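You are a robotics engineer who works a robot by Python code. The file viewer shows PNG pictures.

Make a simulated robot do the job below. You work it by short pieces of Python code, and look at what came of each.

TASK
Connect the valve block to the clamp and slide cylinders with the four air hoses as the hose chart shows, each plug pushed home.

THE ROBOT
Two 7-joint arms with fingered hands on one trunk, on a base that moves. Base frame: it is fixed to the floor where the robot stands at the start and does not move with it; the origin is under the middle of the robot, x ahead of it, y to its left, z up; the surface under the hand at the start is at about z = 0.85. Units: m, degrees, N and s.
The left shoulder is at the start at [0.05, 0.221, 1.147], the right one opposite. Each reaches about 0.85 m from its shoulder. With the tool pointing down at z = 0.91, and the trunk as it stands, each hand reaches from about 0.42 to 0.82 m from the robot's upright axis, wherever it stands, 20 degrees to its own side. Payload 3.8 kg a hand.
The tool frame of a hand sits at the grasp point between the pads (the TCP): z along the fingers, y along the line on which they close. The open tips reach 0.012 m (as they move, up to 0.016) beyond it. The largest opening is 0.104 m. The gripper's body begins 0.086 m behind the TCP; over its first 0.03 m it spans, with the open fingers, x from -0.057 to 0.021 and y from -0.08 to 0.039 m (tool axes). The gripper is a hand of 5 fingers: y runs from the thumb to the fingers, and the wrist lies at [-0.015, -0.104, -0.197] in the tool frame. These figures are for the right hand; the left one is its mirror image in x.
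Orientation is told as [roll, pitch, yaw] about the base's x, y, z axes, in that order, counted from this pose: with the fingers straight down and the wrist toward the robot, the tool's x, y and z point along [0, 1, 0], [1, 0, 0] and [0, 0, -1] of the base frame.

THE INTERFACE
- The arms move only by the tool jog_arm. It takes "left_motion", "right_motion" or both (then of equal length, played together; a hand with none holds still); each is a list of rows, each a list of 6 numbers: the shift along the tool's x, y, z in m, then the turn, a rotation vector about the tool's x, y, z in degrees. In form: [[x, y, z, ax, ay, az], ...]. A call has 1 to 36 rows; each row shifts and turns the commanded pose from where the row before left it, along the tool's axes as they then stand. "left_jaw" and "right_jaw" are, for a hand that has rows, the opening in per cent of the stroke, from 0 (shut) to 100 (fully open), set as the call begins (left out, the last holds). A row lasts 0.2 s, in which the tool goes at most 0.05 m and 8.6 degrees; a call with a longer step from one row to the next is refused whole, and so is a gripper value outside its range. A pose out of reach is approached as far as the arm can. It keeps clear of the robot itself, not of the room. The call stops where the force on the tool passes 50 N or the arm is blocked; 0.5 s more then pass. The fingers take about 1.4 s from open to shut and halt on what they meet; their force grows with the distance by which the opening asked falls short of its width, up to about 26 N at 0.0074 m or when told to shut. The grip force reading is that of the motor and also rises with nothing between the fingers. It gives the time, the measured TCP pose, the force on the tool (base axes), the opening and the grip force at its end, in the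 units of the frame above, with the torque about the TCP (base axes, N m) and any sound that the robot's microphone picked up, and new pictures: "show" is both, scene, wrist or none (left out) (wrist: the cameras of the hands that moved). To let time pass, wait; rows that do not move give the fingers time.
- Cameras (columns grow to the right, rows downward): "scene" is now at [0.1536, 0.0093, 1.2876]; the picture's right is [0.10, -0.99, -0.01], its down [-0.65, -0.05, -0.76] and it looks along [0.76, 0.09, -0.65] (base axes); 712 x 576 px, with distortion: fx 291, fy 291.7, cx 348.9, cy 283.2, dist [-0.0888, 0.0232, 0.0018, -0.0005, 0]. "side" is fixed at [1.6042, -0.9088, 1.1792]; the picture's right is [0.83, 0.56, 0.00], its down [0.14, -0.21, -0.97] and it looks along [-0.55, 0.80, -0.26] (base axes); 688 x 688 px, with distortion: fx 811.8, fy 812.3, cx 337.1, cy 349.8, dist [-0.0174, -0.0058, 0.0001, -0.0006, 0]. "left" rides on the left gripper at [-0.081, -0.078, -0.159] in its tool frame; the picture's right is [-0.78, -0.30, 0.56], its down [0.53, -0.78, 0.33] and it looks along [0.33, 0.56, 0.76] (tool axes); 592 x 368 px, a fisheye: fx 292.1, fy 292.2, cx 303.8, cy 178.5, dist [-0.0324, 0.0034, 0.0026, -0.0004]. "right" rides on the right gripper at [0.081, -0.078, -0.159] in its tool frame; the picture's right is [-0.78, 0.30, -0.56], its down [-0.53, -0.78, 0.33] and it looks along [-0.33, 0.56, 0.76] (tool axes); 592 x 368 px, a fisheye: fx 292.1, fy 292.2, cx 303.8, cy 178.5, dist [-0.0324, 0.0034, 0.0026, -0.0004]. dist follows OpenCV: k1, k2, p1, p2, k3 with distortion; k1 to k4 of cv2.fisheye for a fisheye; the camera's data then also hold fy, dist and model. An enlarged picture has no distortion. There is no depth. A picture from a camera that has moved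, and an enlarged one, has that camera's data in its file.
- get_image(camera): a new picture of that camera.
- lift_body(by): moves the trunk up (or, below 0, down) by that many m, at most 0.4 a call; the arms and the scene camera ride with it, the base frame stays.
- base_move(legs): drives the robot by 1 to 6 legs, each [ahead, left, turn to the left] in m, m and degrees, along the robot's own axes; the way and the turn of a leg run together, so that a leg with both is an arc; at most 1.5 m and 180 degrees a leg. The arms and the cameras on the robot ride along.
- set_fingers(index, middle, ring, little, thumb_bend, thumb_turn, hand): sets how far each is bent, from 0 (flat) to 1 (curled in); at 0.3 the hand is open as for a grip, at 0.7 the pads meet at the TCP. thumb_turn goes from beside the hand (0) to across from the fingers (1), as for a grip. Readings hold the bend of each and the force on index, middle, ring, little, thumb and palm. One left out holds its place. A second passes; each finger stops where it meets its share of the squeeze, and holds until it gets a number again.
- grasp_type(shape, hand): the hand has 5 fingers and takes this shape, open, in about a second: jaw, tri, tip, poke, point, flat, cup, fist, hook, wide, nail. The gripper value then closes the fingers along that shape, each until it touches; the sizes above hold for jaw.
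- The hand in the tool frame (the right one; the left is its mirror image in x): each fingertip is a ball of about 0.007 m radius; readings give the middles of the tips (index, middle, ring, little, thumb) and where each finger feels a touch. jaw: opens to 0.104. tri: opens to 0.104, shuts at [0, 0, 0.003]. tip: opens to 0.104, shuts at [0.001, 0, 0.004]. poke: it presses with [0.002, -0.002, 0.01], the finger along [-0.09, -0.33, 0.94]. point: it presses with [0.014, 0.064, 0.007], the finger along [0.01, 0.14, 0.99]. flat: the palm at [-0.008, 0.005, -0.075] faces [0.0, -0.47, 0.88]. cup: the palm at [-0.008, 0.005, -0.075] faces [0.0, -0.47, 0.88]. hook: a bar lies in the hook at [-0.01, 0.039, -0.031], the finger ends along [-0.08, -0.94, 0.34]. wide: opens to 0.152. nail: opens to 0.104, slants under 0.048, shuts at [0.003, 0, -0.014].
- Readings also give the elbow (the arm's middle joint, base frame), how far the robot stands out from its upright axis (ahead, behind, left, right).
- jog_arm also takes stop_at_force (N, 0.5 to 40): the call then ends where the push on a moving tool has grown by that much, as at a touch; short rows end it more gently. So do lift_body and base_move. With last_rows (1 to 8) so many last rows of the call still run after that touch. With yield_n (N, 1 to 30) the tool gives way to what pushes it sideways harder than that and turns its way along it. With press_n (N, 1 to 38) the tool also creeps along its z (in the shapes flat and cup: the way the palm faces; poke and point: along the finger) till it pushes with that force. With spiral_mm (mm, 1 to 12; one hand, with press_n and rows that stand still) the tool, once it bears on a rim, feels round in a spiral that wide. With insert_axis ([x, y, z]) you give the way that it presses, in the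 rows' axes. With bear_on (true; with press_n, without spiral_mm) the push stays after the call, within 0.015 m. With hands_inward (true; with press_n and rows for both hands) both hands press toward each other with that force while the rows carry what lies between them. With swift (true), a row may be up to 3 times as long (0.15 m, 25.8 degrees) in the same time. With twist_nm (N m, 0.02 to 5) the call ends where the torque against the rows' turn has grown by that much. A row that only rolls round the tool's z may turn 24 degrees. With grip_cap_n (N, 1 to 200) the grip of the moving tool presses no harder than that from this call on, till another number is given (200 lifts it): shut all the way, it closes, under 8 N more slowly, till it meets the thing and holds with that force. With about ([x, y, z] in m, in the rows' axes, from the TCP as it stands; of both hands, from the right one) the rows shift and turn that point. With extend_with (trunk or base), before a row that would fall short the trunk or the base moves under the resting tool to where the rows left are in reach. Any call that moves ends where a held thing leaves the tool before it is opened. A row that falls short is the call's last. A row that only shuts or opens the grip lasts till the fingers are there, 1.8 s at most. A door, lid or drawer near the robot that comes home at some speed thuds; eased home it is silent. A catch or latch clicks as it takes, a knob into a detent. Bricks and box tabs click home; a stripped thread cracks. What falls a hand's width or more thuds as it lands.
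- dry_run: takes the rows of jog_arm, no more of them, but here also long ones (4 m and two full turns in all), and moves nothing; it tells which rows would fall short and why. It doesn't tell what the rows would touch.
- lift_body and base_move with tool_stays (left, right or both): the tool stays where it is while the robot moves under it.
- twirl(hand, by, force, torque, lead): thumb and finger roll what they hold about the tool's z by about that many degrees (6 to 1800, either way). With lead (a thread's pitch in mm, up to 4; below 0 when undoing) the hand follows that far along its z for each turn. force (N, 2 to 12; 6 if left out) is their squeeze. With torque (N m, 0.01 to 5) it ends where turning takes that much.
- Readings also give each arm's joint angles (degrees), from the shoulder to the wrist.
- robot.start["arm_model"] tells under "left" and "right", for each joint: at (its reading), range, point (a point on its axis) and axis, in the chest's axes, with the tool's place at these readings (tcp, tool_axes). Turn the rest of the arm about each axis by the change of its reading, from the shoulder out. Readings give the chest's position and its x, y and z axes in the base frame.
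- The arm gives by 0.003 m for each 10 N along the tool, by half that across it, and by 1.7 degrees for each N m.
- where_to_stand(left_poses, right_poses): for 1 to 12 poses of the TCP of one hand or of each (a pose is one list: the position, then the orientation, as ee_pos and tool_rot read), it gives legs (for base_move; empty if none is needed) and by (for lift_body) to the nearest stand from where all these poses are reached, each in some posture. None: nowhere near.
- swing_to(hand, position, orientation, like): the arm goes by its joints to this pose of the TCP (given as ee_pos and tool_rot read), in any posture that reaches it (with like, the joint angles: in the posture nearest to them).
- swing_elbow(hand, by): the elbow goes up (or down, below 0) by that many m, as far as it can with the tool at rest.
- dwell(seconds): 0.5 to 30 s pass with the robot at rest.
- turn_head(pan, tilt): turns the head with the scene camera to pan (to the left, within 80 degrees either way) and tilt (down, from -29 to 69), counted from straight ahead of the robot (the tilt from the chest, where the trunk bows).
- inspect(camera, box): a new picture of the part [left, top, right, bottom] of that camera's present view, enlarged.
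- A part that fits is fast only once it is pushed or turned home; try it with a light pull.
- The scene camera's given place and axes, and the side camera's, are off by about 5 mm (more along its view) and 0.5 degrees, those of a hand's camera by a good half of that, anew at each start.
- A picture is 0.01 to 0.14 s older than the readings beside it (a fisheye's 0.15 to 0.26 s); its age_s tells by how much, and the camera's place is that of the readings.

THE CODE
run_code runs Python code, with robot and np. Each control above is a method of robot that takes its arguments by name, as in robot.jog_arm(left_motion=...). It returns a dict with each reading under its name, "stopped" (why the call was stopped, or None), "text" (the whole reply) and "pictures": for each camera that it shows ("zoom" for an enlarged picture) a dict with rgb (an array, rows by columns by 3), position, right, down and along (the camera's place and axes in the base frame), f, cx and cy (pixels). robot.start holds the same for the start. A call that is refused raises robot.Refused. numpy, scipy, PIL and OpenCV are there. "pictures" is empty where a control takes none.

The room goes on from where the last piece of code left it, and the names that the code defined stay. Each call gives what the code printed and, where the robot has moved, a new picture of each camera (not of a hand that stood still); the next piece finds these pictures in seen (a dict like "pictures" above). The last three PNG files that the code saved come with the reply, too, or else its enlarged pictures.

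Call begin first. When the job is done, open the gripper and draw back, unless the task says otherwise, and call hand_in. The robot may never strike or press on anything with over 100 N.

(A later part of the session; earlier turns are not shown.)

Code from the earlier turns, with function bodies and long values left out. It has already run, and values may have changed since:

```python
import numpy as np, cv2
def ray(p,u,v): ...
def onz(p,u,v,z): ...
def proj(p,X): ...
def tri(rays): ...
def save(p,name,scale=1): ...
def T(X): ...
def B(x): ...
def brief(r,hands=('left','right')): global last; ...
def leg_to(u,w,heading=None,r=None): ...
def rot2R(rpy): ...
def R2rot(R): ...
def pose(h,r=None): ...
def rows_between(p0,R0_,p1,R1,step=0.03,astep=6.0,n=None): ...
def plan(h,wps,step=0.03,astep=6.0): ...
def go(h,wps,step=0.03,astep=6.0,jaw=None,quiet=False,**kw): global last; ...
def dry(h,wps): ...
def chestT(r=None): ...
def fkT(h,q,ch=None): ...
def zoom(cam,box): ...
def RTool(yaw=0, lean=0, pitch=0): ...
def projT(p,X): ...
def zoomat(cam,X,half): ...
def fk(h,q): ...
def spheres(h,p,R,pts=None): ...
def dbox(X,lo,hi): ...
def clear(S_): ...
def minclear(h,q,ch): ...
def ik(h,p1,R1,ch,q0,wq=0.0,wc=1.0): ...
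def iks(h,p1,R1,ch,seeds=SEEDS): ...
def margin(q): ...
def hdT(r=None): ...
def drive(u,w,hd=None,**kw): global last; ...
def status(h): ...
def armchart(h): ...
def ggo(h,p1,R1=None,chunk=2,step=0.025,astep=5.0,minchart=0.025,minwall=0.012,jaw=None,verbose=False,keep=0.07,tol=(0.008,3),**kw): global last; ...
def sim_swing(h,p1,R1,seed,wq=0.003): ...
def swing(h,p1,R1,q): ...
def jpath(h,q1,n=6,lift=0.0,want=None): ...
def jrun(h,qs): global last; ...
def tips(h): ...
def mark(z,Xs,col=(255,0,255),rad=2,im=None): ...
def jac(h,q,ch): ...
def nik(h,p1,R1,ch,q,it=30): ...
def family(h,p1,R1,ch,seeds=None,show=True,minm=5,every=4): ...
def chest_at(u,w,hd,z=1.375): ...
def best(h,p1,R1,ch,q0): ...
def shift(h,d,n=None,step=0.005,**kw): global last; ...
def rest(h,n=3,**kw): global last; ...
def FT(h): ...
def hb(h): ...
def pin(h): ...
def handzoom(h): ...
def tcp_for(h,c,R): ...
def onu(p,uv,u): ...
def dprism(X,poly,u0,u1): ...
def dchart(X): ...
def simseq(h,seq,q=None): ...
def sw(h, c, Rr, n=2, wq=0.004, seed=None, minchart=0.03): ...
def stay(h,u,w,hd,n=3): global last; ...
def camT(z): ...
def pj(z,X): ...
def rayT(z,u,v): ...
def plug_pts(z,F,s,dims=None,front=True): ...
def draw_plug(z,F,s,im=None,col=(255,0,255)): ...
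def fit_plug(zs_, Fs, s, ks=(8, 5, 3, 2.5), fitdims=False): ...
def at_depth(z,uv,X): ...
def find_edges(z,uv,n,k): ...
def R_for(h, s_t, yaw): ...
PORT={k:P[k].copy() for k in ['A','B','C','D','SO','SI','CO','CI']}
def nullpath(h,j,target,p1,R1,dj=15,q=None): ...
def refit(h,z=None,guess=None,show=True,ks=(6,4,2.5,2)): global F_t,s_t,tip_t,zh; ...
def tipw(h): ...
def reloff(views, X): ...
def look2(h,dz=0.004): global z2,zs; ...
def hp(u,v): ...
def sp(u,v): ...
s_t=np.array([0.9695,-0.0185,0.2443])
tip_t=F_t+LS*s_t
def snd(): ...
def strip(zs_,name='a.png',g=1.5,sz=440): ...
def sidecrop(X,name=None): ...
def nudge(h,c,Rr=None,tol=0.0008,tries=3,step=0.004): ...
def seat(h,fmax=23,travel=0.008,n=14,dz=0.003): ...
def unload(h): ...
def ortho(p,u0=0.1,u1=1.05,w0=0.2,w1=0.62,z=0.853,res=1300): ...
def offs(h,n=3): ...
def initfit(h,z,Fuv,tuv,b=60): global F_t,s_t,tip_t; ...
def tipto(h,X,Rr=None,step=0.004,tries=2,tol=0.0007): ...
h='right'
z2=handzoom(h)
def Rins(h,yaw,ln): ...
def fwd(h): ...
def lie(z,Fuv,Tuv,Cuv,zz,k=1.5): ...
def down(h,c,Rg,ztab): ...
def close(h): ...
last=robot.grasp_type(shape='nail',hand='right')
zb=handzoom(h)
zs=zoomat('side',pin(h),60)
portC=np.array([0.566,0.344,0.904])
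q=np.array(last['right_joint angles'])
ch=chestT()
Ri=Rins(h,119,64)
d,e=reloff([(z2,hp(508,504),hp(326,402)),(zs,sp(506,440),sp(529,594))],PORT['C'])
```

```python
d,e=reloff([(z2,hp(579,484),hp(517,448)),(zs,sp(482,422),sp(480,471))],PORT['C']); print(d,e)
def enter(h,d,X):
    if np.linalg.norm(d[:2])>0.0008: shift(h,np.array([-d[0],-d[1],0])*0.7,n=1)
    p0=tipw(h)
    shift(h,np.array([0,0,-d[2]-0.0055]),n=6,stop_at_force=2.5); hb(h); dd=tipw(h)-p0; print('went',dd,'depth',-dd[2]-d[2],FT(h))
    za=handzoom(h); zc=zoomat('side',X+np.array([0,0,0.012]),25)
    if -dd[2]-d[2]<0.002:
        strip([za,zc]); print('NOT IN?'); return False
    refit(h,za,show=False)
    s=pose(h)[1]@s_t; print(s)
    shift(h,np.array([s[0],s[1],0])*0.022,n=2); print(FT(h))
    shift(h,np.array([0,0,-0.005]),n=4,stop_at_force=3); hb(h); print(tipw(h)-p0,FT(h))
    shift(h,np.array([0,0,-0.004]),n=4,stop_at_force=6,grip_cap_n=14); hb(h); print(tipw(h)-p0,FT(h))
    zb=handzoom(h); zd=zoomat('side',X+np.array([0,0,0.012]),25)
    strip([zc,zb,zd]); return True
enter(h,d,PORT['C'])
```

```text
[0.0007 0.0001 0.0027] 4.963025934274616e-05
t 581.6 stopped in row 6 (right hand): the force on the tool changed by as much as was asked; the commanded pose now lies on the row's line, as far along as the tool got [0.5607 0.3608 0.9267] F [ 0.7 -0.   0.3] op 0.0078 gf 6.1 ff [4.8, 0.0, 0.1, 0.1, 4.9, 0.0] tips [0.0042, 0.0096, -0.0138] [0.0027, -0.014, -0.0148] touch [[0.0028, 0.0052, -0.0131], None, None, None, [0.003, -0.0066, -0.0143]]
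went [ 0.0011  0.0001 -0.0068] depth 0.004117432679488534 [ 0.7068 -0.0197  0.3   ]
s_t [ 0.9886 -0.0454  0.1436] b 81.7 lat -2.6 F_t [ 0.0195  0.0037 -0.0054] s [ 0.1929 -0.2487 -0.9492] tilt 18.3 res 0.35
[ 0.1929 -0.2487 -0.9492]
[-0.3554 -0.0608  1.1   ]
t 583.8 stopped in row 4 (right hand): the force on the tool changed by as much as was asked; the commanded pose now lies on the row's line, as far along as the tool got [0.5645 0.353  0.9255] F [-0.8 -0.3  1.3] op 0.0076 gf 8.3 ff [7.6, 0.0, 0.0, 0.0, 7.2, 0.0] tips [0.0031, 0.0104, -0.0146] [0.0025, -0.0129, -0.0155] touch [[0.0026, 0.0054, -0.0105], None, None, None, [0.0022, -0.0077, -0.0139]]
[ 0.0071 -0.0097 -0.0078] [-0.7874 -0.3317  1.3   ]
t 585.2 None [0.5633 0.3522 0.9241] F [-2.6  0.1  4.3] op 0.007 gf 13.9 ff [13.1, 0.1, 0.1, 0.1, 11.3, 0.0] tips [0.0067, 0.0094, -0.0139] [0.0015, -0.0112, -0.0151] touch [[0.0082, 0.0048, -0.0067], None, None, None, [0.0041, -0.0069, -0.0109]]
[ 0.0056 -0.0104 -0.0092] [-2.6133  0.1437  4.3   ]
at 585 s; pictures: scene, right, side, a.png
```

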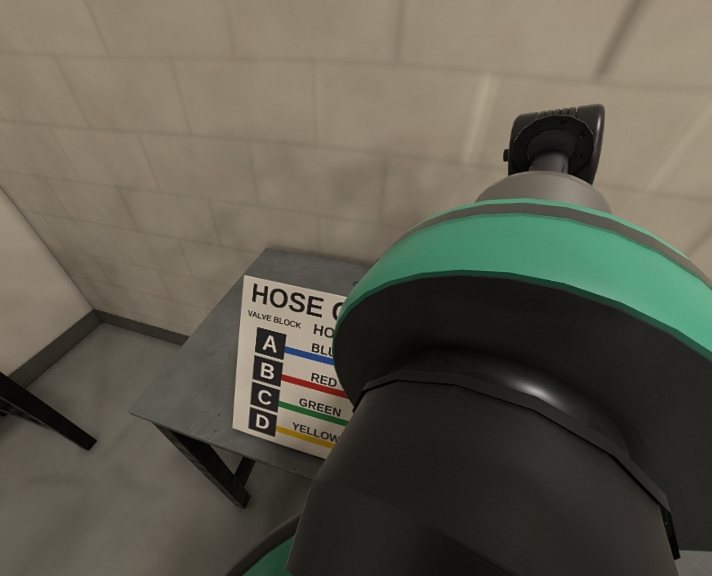

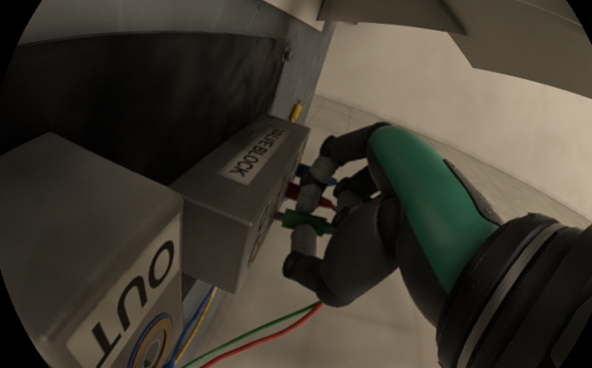

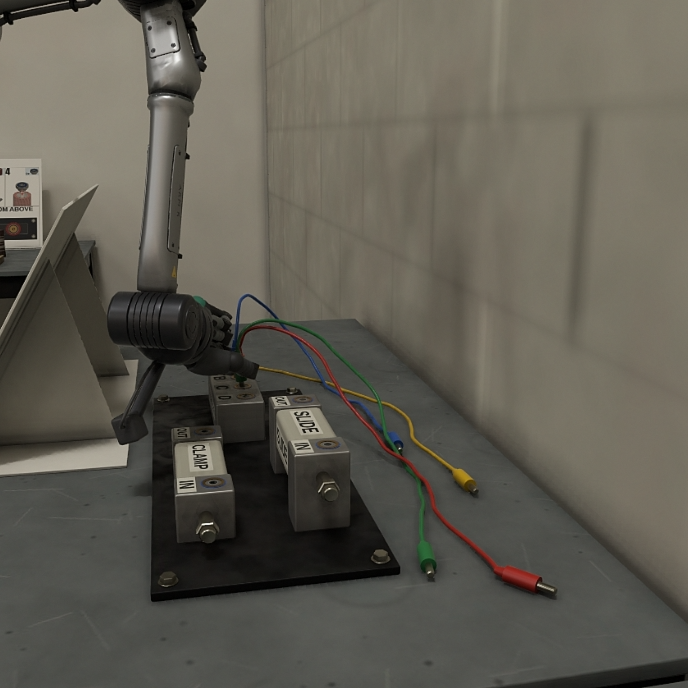

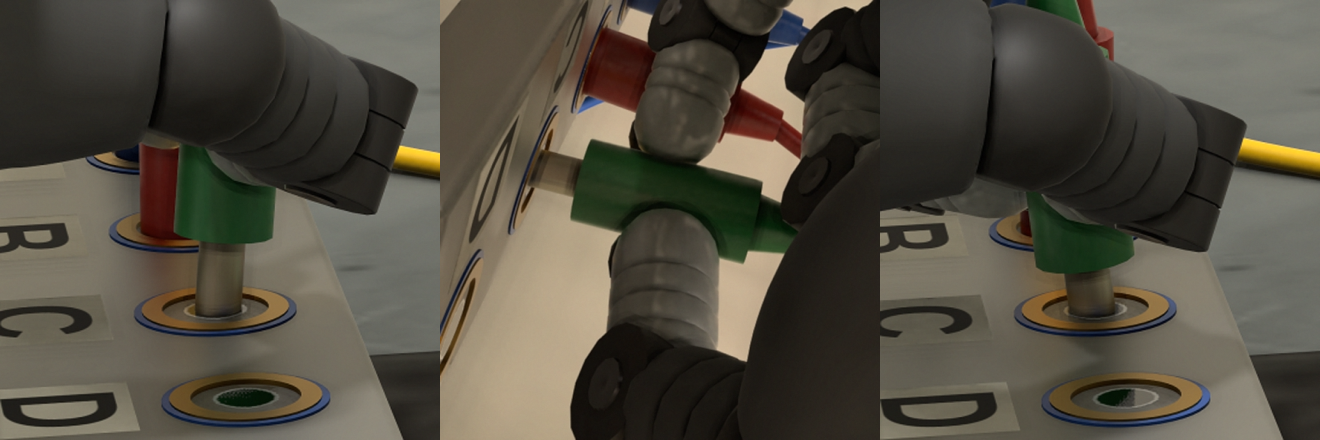

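```python
shift(h,np.array([-0.001,0.002,0.002]),n=2,grip_cap_n=10); hb(h)
shift(h,np.array([-0.001,0.004,0.0]),n=3); rest(h,2); hb(h); print(FT(h))
zb=handzoom(h); zd=zoomat('side',PORT['C']+np.array([0,0,0.012]),25)
strip([zb,zd],sz=600)
```

```text
t 586.9 None [0.5647 0.3562 0.9234] F [ 0.2 -0.9 -1.9] op 0.007 gf 4.6 ff [4.1, 0.0, 0.1, 0.1, 4.1, 0.1] tips [0.0039, 0.0099, -0.0128] [0.0043, -0.0132, -0.0151] touch [[0.0035, 0.0047, -0.0088], None, None, None, [0.0034, -0.0077, -0.0101]]
t 588.5 None [0.5647 0.3578 0.9232] F [-1.2 -4.4 -1.8] op 0.0068 gf 10.2 ff [10.8, 0.1, 0.0, 0.1, 8.9, 0.0] tips [0.0039, 0.0099, -0.0128] [0.0044, -0.0119, -0.0148] touch [[0.0045, 0.0055, -0.0091], None, None, None, [0.002, -0.0075, -0.0106]]
[-1.1846 -4.4234 -1.8   ]
at 589 s; pictures: scene, right, side, a.png
```

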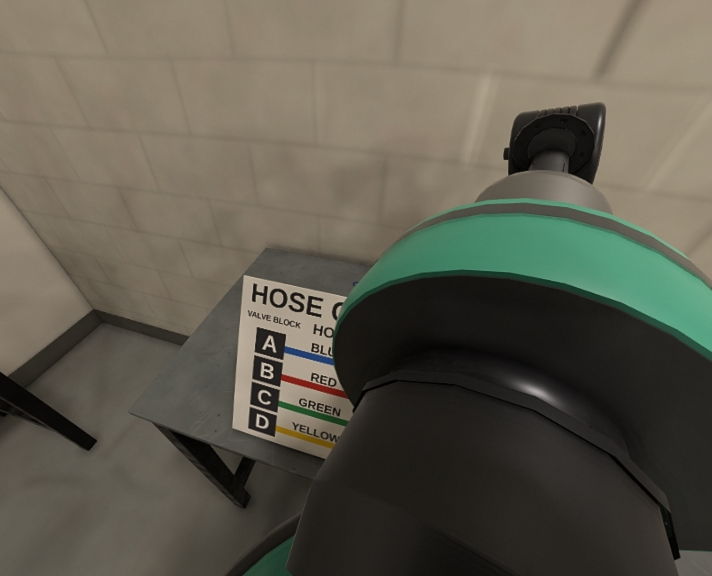

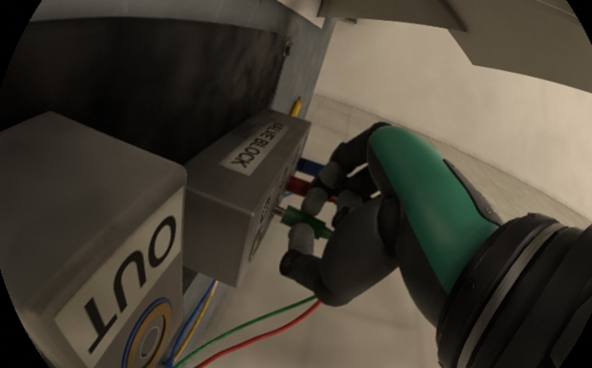

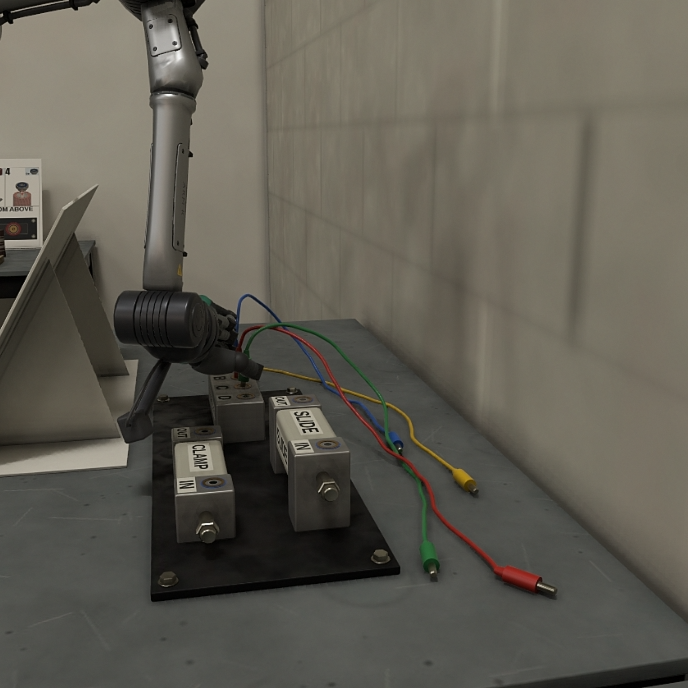

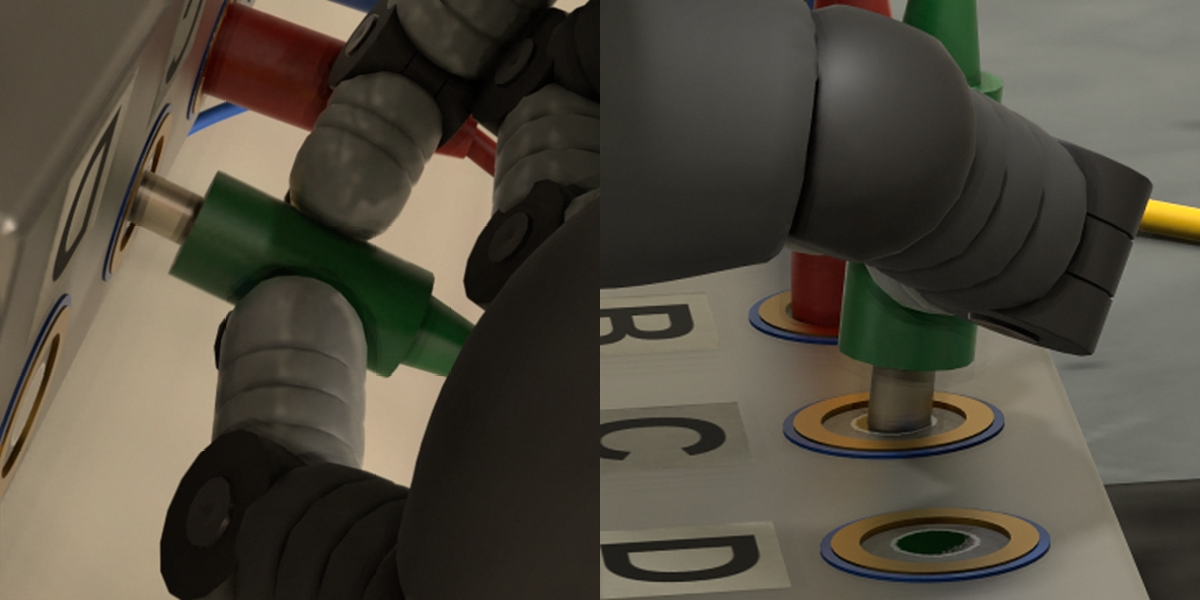

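```python
def meanF(h,n=3):
    rest(h,n); v=np.array(last[h+'_mean force']); return np.append(T(v+B(np.zeros(3)))[:2],v[2]) if False else Tv(v)
_o=T(np.zeros(3))
def Tv(v): return T(np.array(v,float))-_o
def nullside(h,k=0.0004,tol=0.7,n=5):
    for i in range(n):
        f=meanF(h); print('  F',np.round(f,2),np.round(pose(h)[0],4))
        if np.linalg.norm(f[:2])<tol: break
        d=np.array([f[0],f[1],0])*k
        if np.linalg.norm(d)>0.002: d*=0.002/np.linalg.norm(d)
        shift(h,d,n=1)
    return f
nullside(h)
shift(h,np.array([0,0,-0.004]),n=4,stop_at_force=5); hb(h); print(FT(h))
nullside(h)
zb=handzoom(h); zd=zoomat('side',PORT['C']+np.array([0,0,0.012]),25)
strip([zb,zd],sz=600)
```

```text
F [-0.21 -3.13 -1.56] [0.5642 0.3578 0.923 ]
  F [-0.13 -2.18 -3.3 ] [0.5641 0.3575 0.9232]
  F [-0.12 -1.23 -1.64] [0.5633 0.3566 0.9233]
  F [-0.3  -0.81 -1.14] [0.5632 0.3564 0.9229]
  F [-0.31  0.21  0.56] [0.563  0.3572 0.9229]
t 598.9 None [0.5627 0.3565 0.9204] F [ 0.2 -0.8  3.3] op 0.0068 gf 9.8 ff [6.8, 0.0, 0.0, 0.0, 6.8, 0.1] tips [0.0036, 0.0096, -0.0127] [0.0026, -0.0132, -0.0153] touch [[0.0002, 0.0037, -0.0091], None, None, None, [0.0001, -0.0078, -0.0098]]
[ 0.1903 -0.7834  3.3   ]
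  F [ 0.43 -0.75  2.76] [0.563  0.3565 0.92  ]
  F [-0.22 -0.19  4.13] [0.563  0.3564 0.9199]
at 601 s; pictures: scene, right, side, a.png
```

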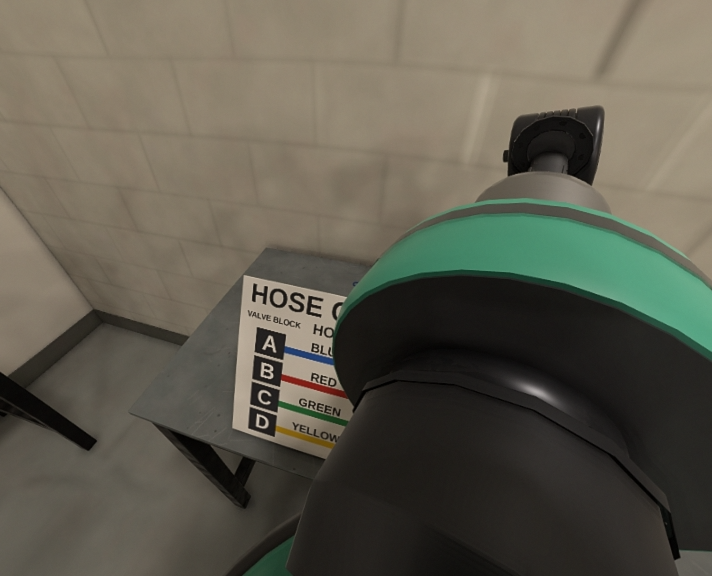

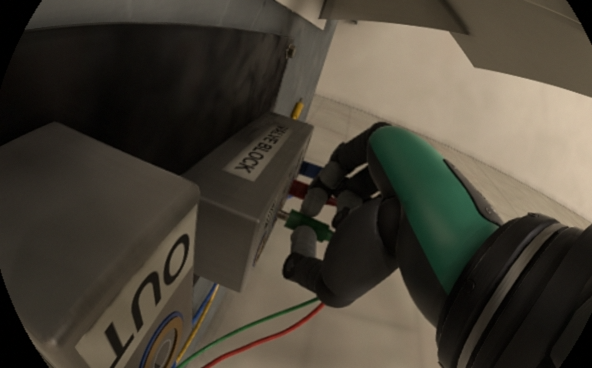

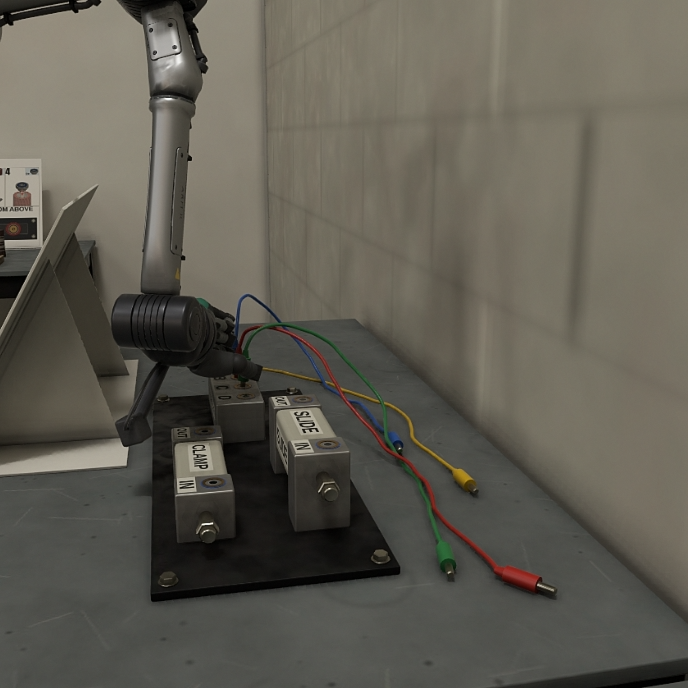

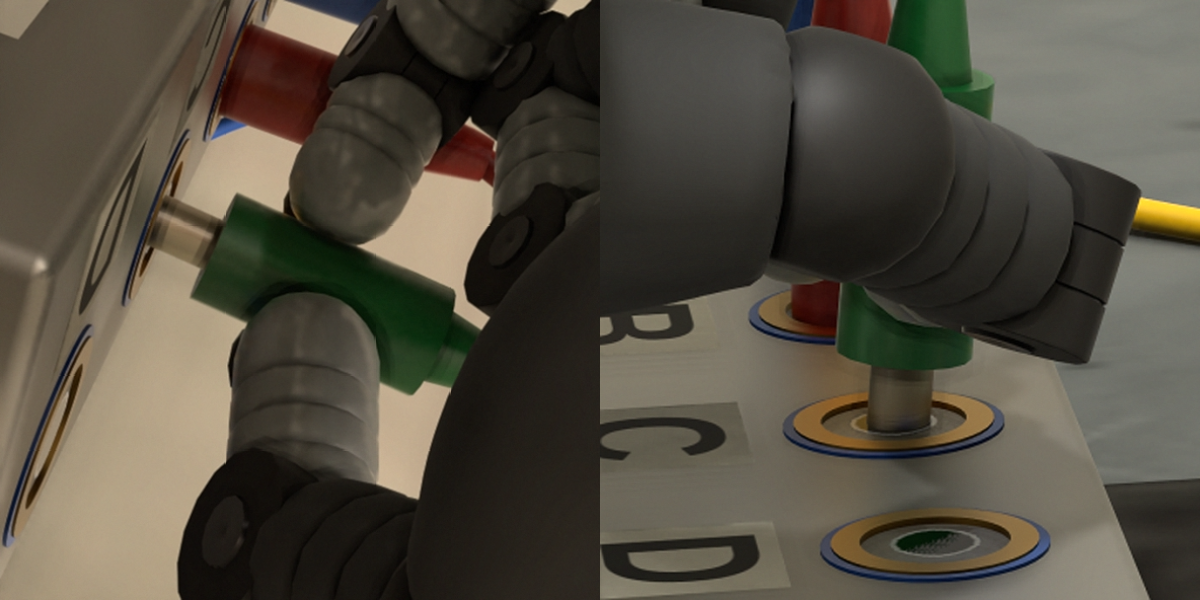

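```python
for i in range(3):
    shift(h,np.array([-0.0005,-0.0007,0.0]),n=1); f=meanF(h); print(np.round(f,2),pose(h)[0])
    if f[2]<1.5: break
zb=handzoom(h); zd=zoomat('side',PORT['C']+np.array([0,0,0.012]),25); hb(h)
strip([zb,zd],sz=600)
```

```text
[0.21 0.87 3.72] [0.565  0.3562 0.9192]
[0.69 1.01 4.06] [0.5633 0.3551 0.9201]
[1.44 1.55 3.98] [0.5631 0.3546 0.92  ]
t 604.2 None [0.5631 0.3546 0.92  ] F [1.4 0.9 5. ] op 0.0069 gf 9.8 ff [7.4, 0.1, 0.0, 0.1, 10.2, 0.0] tips [0.0036, 0.01, -0.014] [0.0026, -0.0132, -0.0153] touch [[0.0, 0.0038, -0.0089], None, None, None, [0.0024, -0.0082, -0.0092]]
at 604 s; pictures: scene, side, a.png
```

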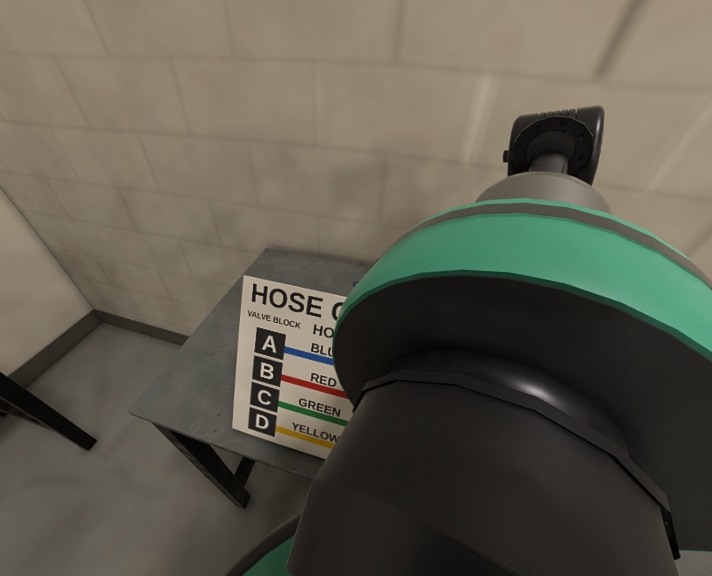

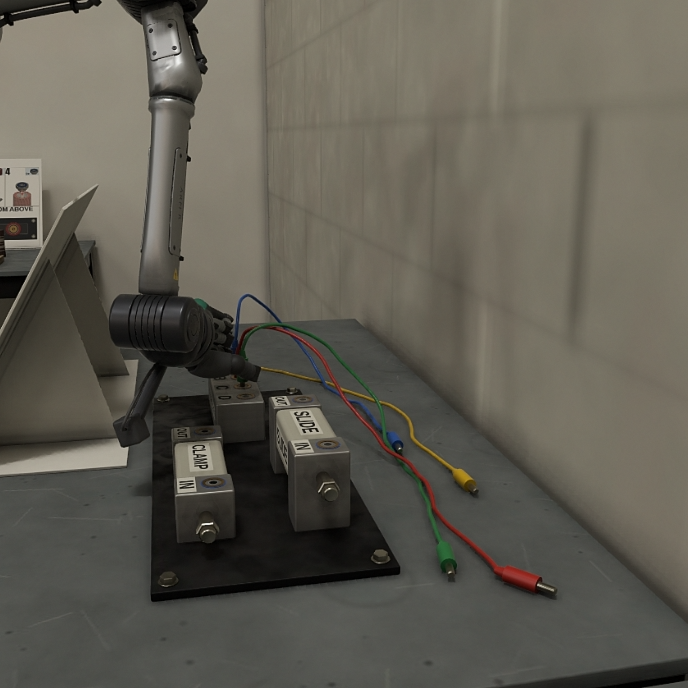

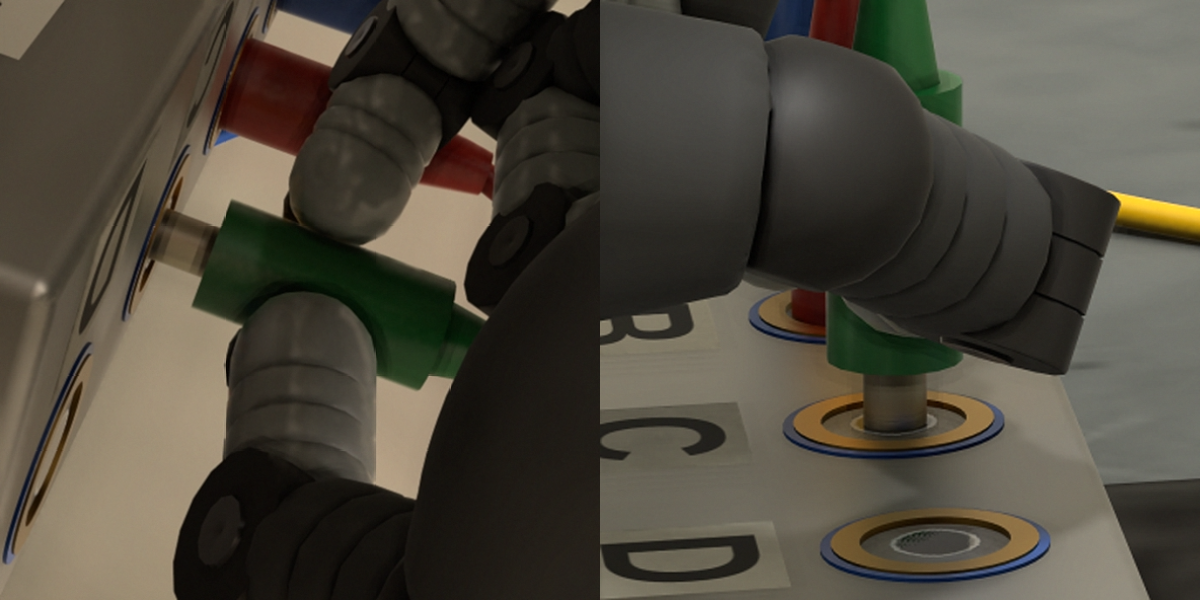

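```python
shift(h,np.array([0.0003,0.0003,-0.003]),n=3,stop_at_force=4,grip_cap_n=14); f=meanF(h); print(f,pose(h)[0]); hb(h)
z1=zoomat('side',PORT['C']+np.array([0,0,0.012]),25)
unload(h)
rest(h,5,right_jaw=19); hb(h)
z2_=zoomat('side',PORT['C']+np.array([0,0,0.012]),25); zb=handzoom(h)
strip([z1,z2_,zb])
```

```text
[2.502  1.4439 2.27  ] [0.5643 0.3541 0.9189]
t 606.2 None [0.5643 0.3541 0.9189] F [3.6 0.6 0.8] op 0.0069 gf 14.6 ff [10.5, 0.1, 0.1, 0.0, 14.1, 0.0] tips [0.0026, 0.0094, -0.0141] [0.0029, -0.0132, -0.0147] touch [[-0.0008, 0.0046, -0.009], None, None, None, [0.0034, -0.0077, -0.01]]
   unloaded [ 0.5 -0.9  0.6]
t 609.6 None [0.5647 0.3543 0.9187] F [-0.4 -0.6 -0.2] op 0.0199 gf 0.2 ff [0.0, 0.0, 0.0, 0.0, 0.0, 0.0] tips [0.0023, 0.0172, -0.0126] [0.0038, -0.0186, -0.0155] touch None
at 610 s; pictures: scene, right, side, a.png
```

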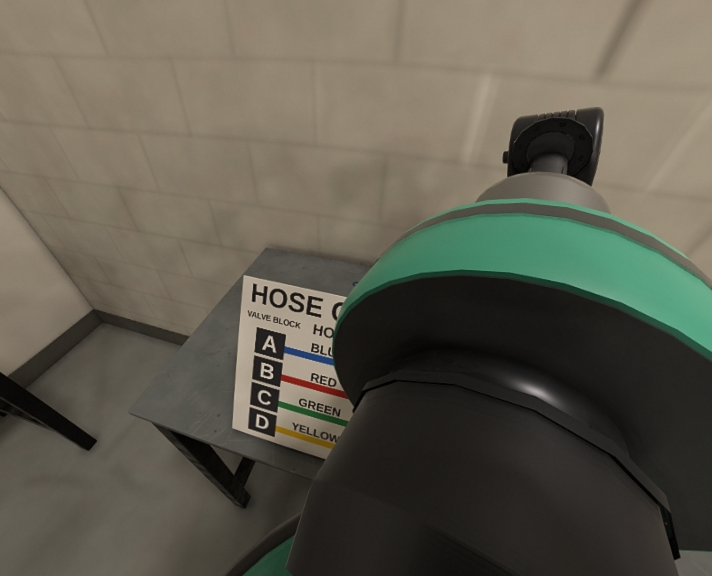

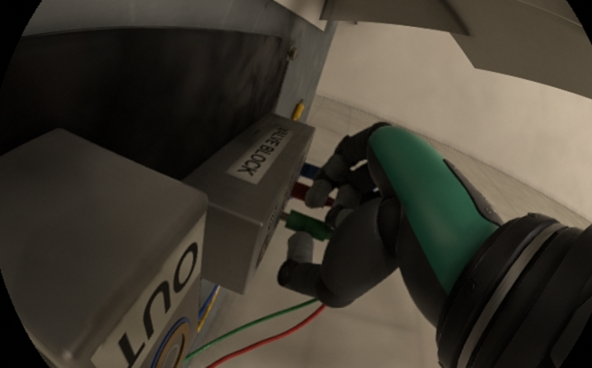

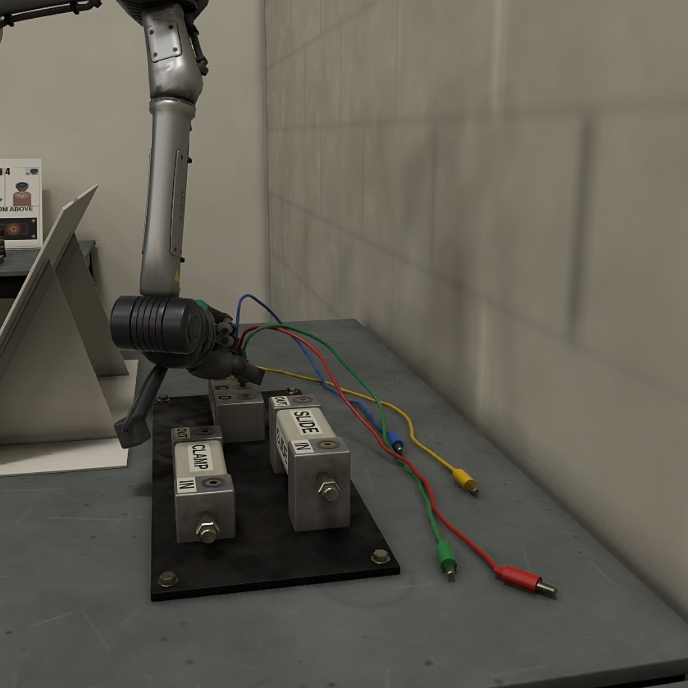

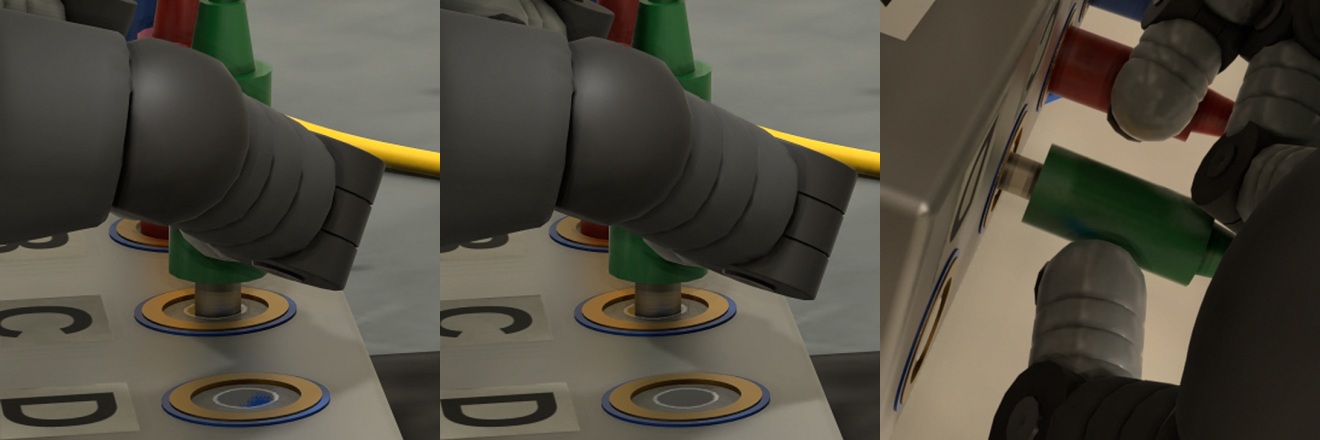

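```python
shift(h,np.array([-0.001,0.004,0.005]),n=2); hb(h)
rest(h,7,right_jaw=0,grip_cap_n=12); hb(h)
nullside(h,n=3)
rest(h,5,right_jaw=0,grip_cap_n=26); hb(h)
nullside(h,n=3,tol=1.0)
zb=handzoom(h); zd=zoomat('side',PORT['C']+np.array([0,0,0.012]),25)
strip([zb,zd],sz=600)
```

```text
t 610.5 None [0.5623 0.3583 0.9238] F [ 0.1 -0.4  0.4] op 0.0199 gf 0.0 ff [0.1, 0.0, 0.0, 0.0, 0.1, 0.1] tips [0.0023, 0.0172, -0.0126] [0.0038, -0.0186, -0.0155] touch None
t 612.6 None [0.5618 0.3582 0.9238] F [-0.4 -1.1  0.8] op 0.0069 gf 11.5 ff [10.9, 0.1, 0.0, 0.1, 10.2, 0.0] tips [0.0056, 0.0095, -0.0141] [0.003, -0.0134, -0.016] touch [[0.0052, 0.0048, -0.013], None, None, None, [0.0026, -0.0074, -0.0155]]
  F [-0.71 -0.11  2.08] [0.5618 0.3582 0.9238]
  F [-0.46 -0.09  1.91] [0.5618 0.3582 0.9237]
t 615.4 None [0.5623 0.3584 0.9235] F [0.1 0.1 0.4] op 0.0053 gf 25.8 ff [23.2, 0.0, 0.0, 0.1, 23.3, 0.1] tips [0.0044, 0.0083, -0.0137] [0.0031, -0.0116, -0.016] touch [[0.0039, 0.005, -0.0138], None, None, None, [0.003, -0.0075, -0.0139]]
  F [0.28 0.18 1.07] [0.5623 0.3584 0.9235]
at 616 s; pictures: scene, right, side, a.png
```

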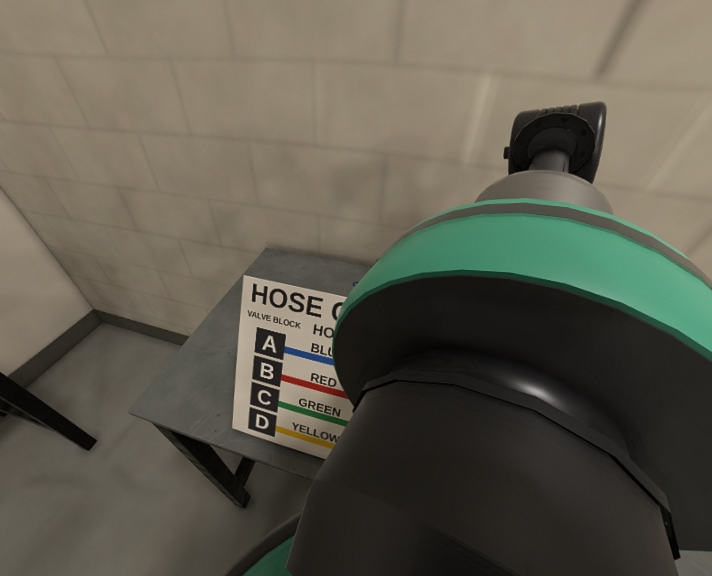

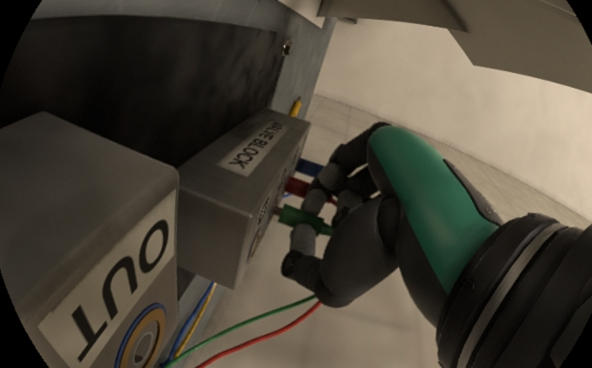

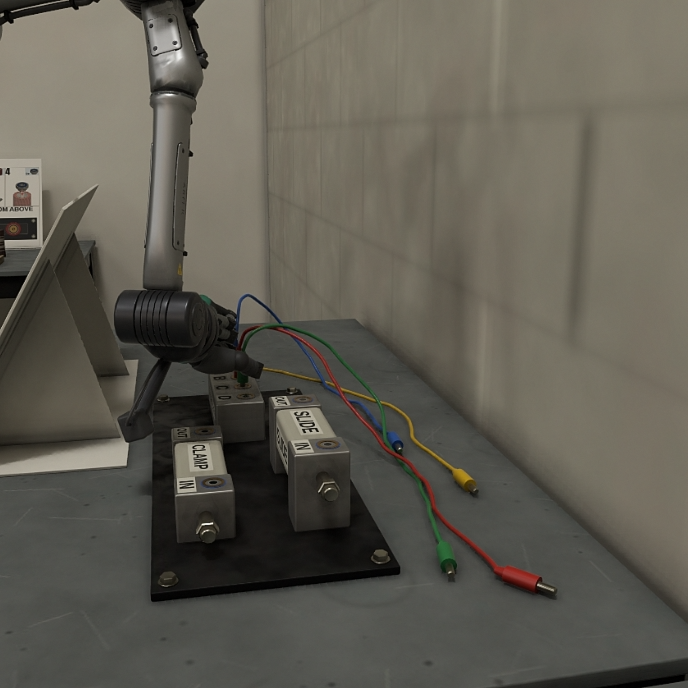

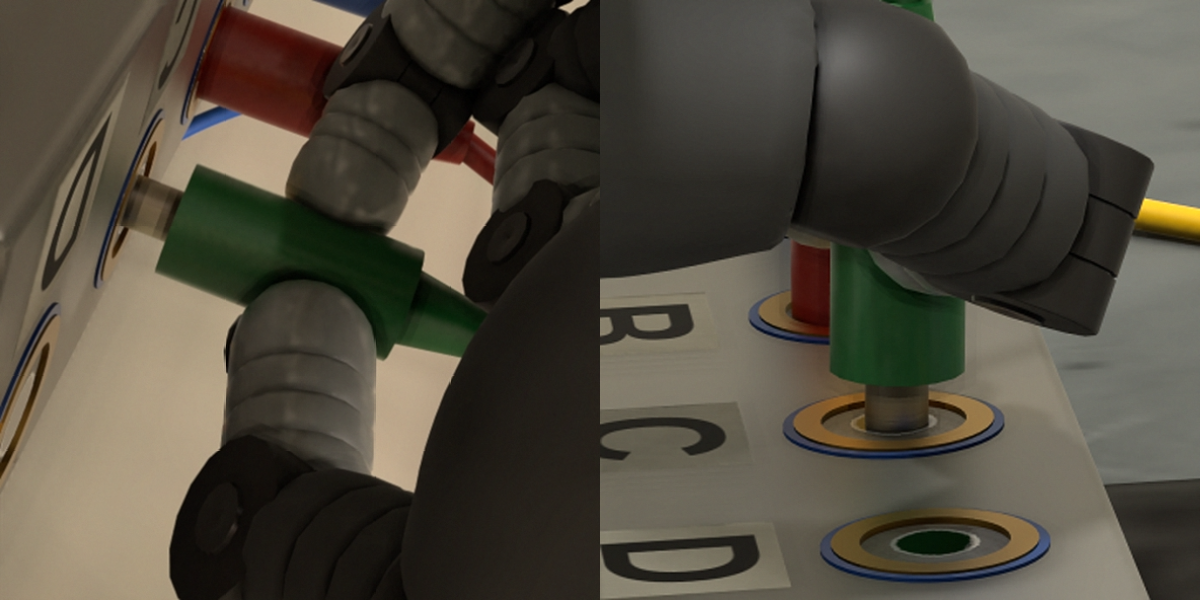

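```python
seat(h,fmax=22,travel=0.013); hb(h)
zb=handzoom(h); zd=zoomat('side',PORT['C']+np.array([0,0,0.012]),25)
strip([zb,zd],sz=600); print(status(h))
```

```text
[-0.6 -0.2 -1.1] F [ 0.3 -0.1  7.9] tips x 0.0038 0.0021 op 0.0053
   [-2.2 -1.6 -1.3] F [-1.  -1.   9.8] tips x 0.0038 0.0021 op 0.005
   [-1.5  0.3 -2.7] F [-0.6 -0.1 12.8] tips x 0.0038 0.0021 op 0.0051
   [-1.3 -0.5 -6. ] F [ 1.5 -0.4 12.1] tips x 0.0038 0.0021 op 0.0051
   [-1.3 -0.8 -6.5] F [ 1.7 -0.8 17.1] tips x 0.0038 0.0014 op 0.0053
   [-1.5 -1.6 -9.9] F [ 0.7 -1.9 20.1] tips x 0.0038 0.0001 op 0.0059
   [  0.1  -2.4 -10.9] F [ 2.  -0.2 23.1] tips x 0.003 -0.0021 op 0.0055
t 623.9 None [0.5624 0.3559 0.9126] F [ 2.  -0.2 23.1] op 0.0055 gf 25.7 ff [27.7, 0.0, 0.1, 0.1, 28.2, 0.1] tips [0.003, 0.0094, -0.0131] [-0.0021, -0.0117, -0.0172] touch [[0.0043, 0.005, -0.0107], None, None, None, [-0.0013, -0.0068, -0.0135]]
{'chart': 0.049, 'wall': 0.248, 'table': 0.037, 'valve': 0.008, 'slide': 0.059, 'clamp': 0.015, 'card': 0.418}
at 624 s; pictures: scene, right, side, a.png
```

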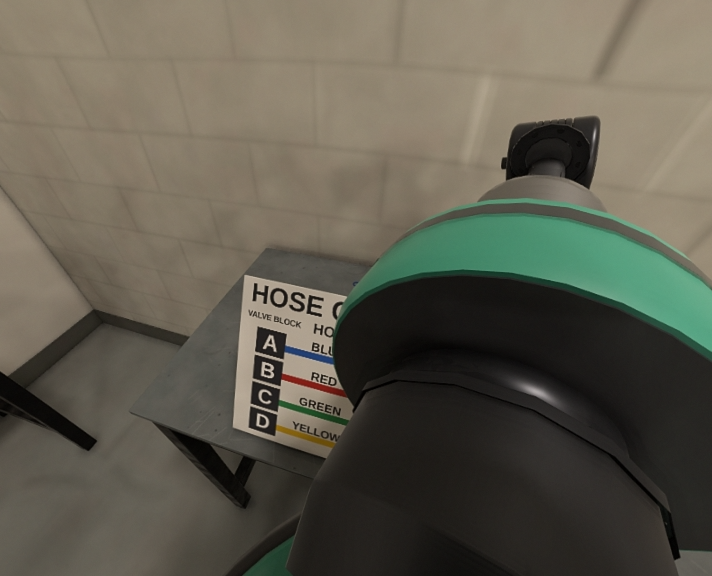

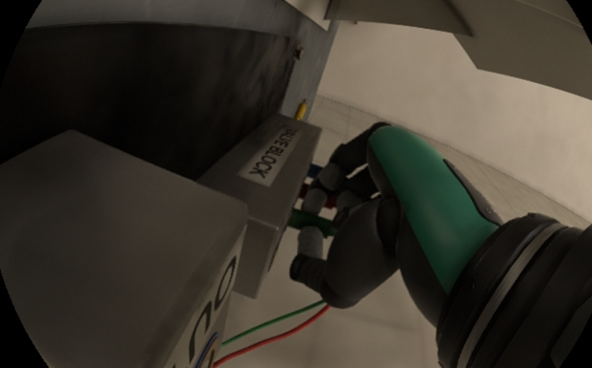

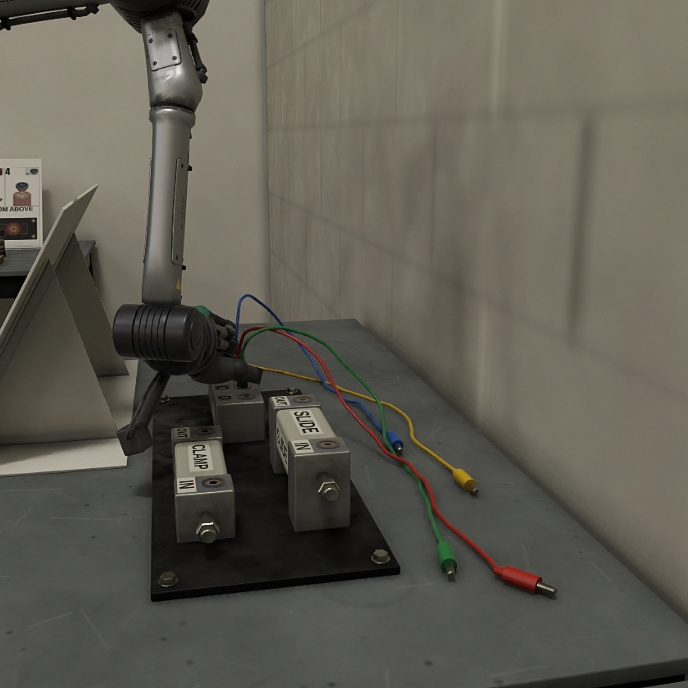

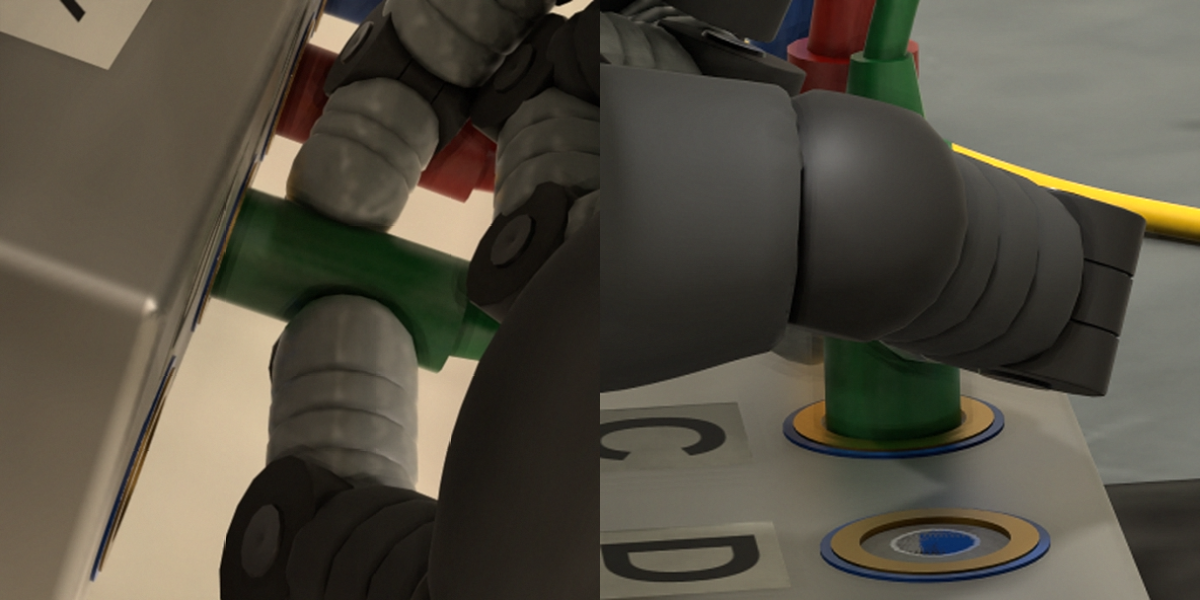

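```python
def pulltest(h,X):
    unload(h); p0=pose(h)[0]
    for i in range(4):
        shift(h,np.array([0,0,0.001]),n=1); f=meanF(h)
        print('  pull',np.round(f,1),np.round((pose(h)[0]-p0)*1000,1))
        if f[2]<-4: break
    zc=zoomat('side',X+np.array([0,0,0.012]),25)
    shift(h,np.array([0,0,-0.001]),n=1); print(meanF(h))
    return zc
def release(h,side):
    rest(h,5,**{h+'_jaw':20}); hb(h)
    f=fwd(h)
    shift(h,-f*0.006+np.array([0,0,0.004]),n=2,stop_at_force=5); hb(h)
    shift(h,-f*0.010+np.array([0.004*side,0.002,0.02]),n=4,stop_at_force=5); hb(h); print(status(h))
zc=pulltest(h,PORT['C'])
release(h,1)
shift(h,np.array([0.025,0.0,0.05]),n=5); hb(h); print(status(h),last['right_joint angles'])
zd=zoomat('side',PORT['B']+np.array([0,0,0.012]),25)
strip([zc,zd],sz=600)
```

```text
unloaded [-0.5 -1.5  1.1]
  pull [-0.8 -0.4 -0.3] [-0.5 -1.2 -1.1]
  pull [-2.  -1.  -1.2] [-0.2 -1.2 -1. ]
  pull [-0.9 -1.5 -4.1] [2.3 0.2 1.2]
[-1.9753 -0.822  -2.52  ]
t 634.5 None [0.5628 0.357  0.9187] F [-0.8  0.3 -0.4] op 0.0203 gf 0.0 ff [0.0, 0.0, 0.1, 0.0, 0.0, 0.0] tips [0.002, 0.018, -0.0135] [0.0023, -0.0186, -0.0149] touch None
t 635.2 None [0.5652 0.3511 0.9215] F [ 0.7  0.7 -0.4] op 0.0203 gf 0.0 ff [0.1, 0.1, 0.0, 0.0, 0.0, 0.1] tips [0.002, 0.018, -0.0135] [0.0023, -0.0186, -0.0149] touch None
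t 636.5 None [0.5735 0.3455 0.9426] F [ 0.8 -0.7 -0.2] op 0.0203 gf 0.1 ff [0.1, 0.1, 0.1, 0.0, 0.0, 0.0] tips [0.002, 0.018, -0.0135] [0.0023, -0.0186, -0.0149] touch None
{'chart': 0.051, 'wall': 0.258, 'table': 0.068, 'valve': 0.039, 'slide': 0.068, 'clamp': 0.04, 'card': 0.408}
t 637.9 None [0.6    0.3452 0.9924] F [-0.2 -1.1  0. ] op 0.0203 gf 0.0 ff [0.1, 0.0, 0.0, 0.0, 0.0, 0.0] tips [0.002, 0.018, -0.0135] [0.0023, -0.0186, -0.0149] touch None
{'chart': 0.07, 'wall': 0.258, 'table': 0.118, 'valve': 0.088, 'slide': 0.085, 'clamp': 0.081, 'card': 0.382} [-6.9, 117.1, -108.1, 115.9, 86.8, 94.2, -71.2]
at 638 s; pictures: scene, right, side, a.png
```

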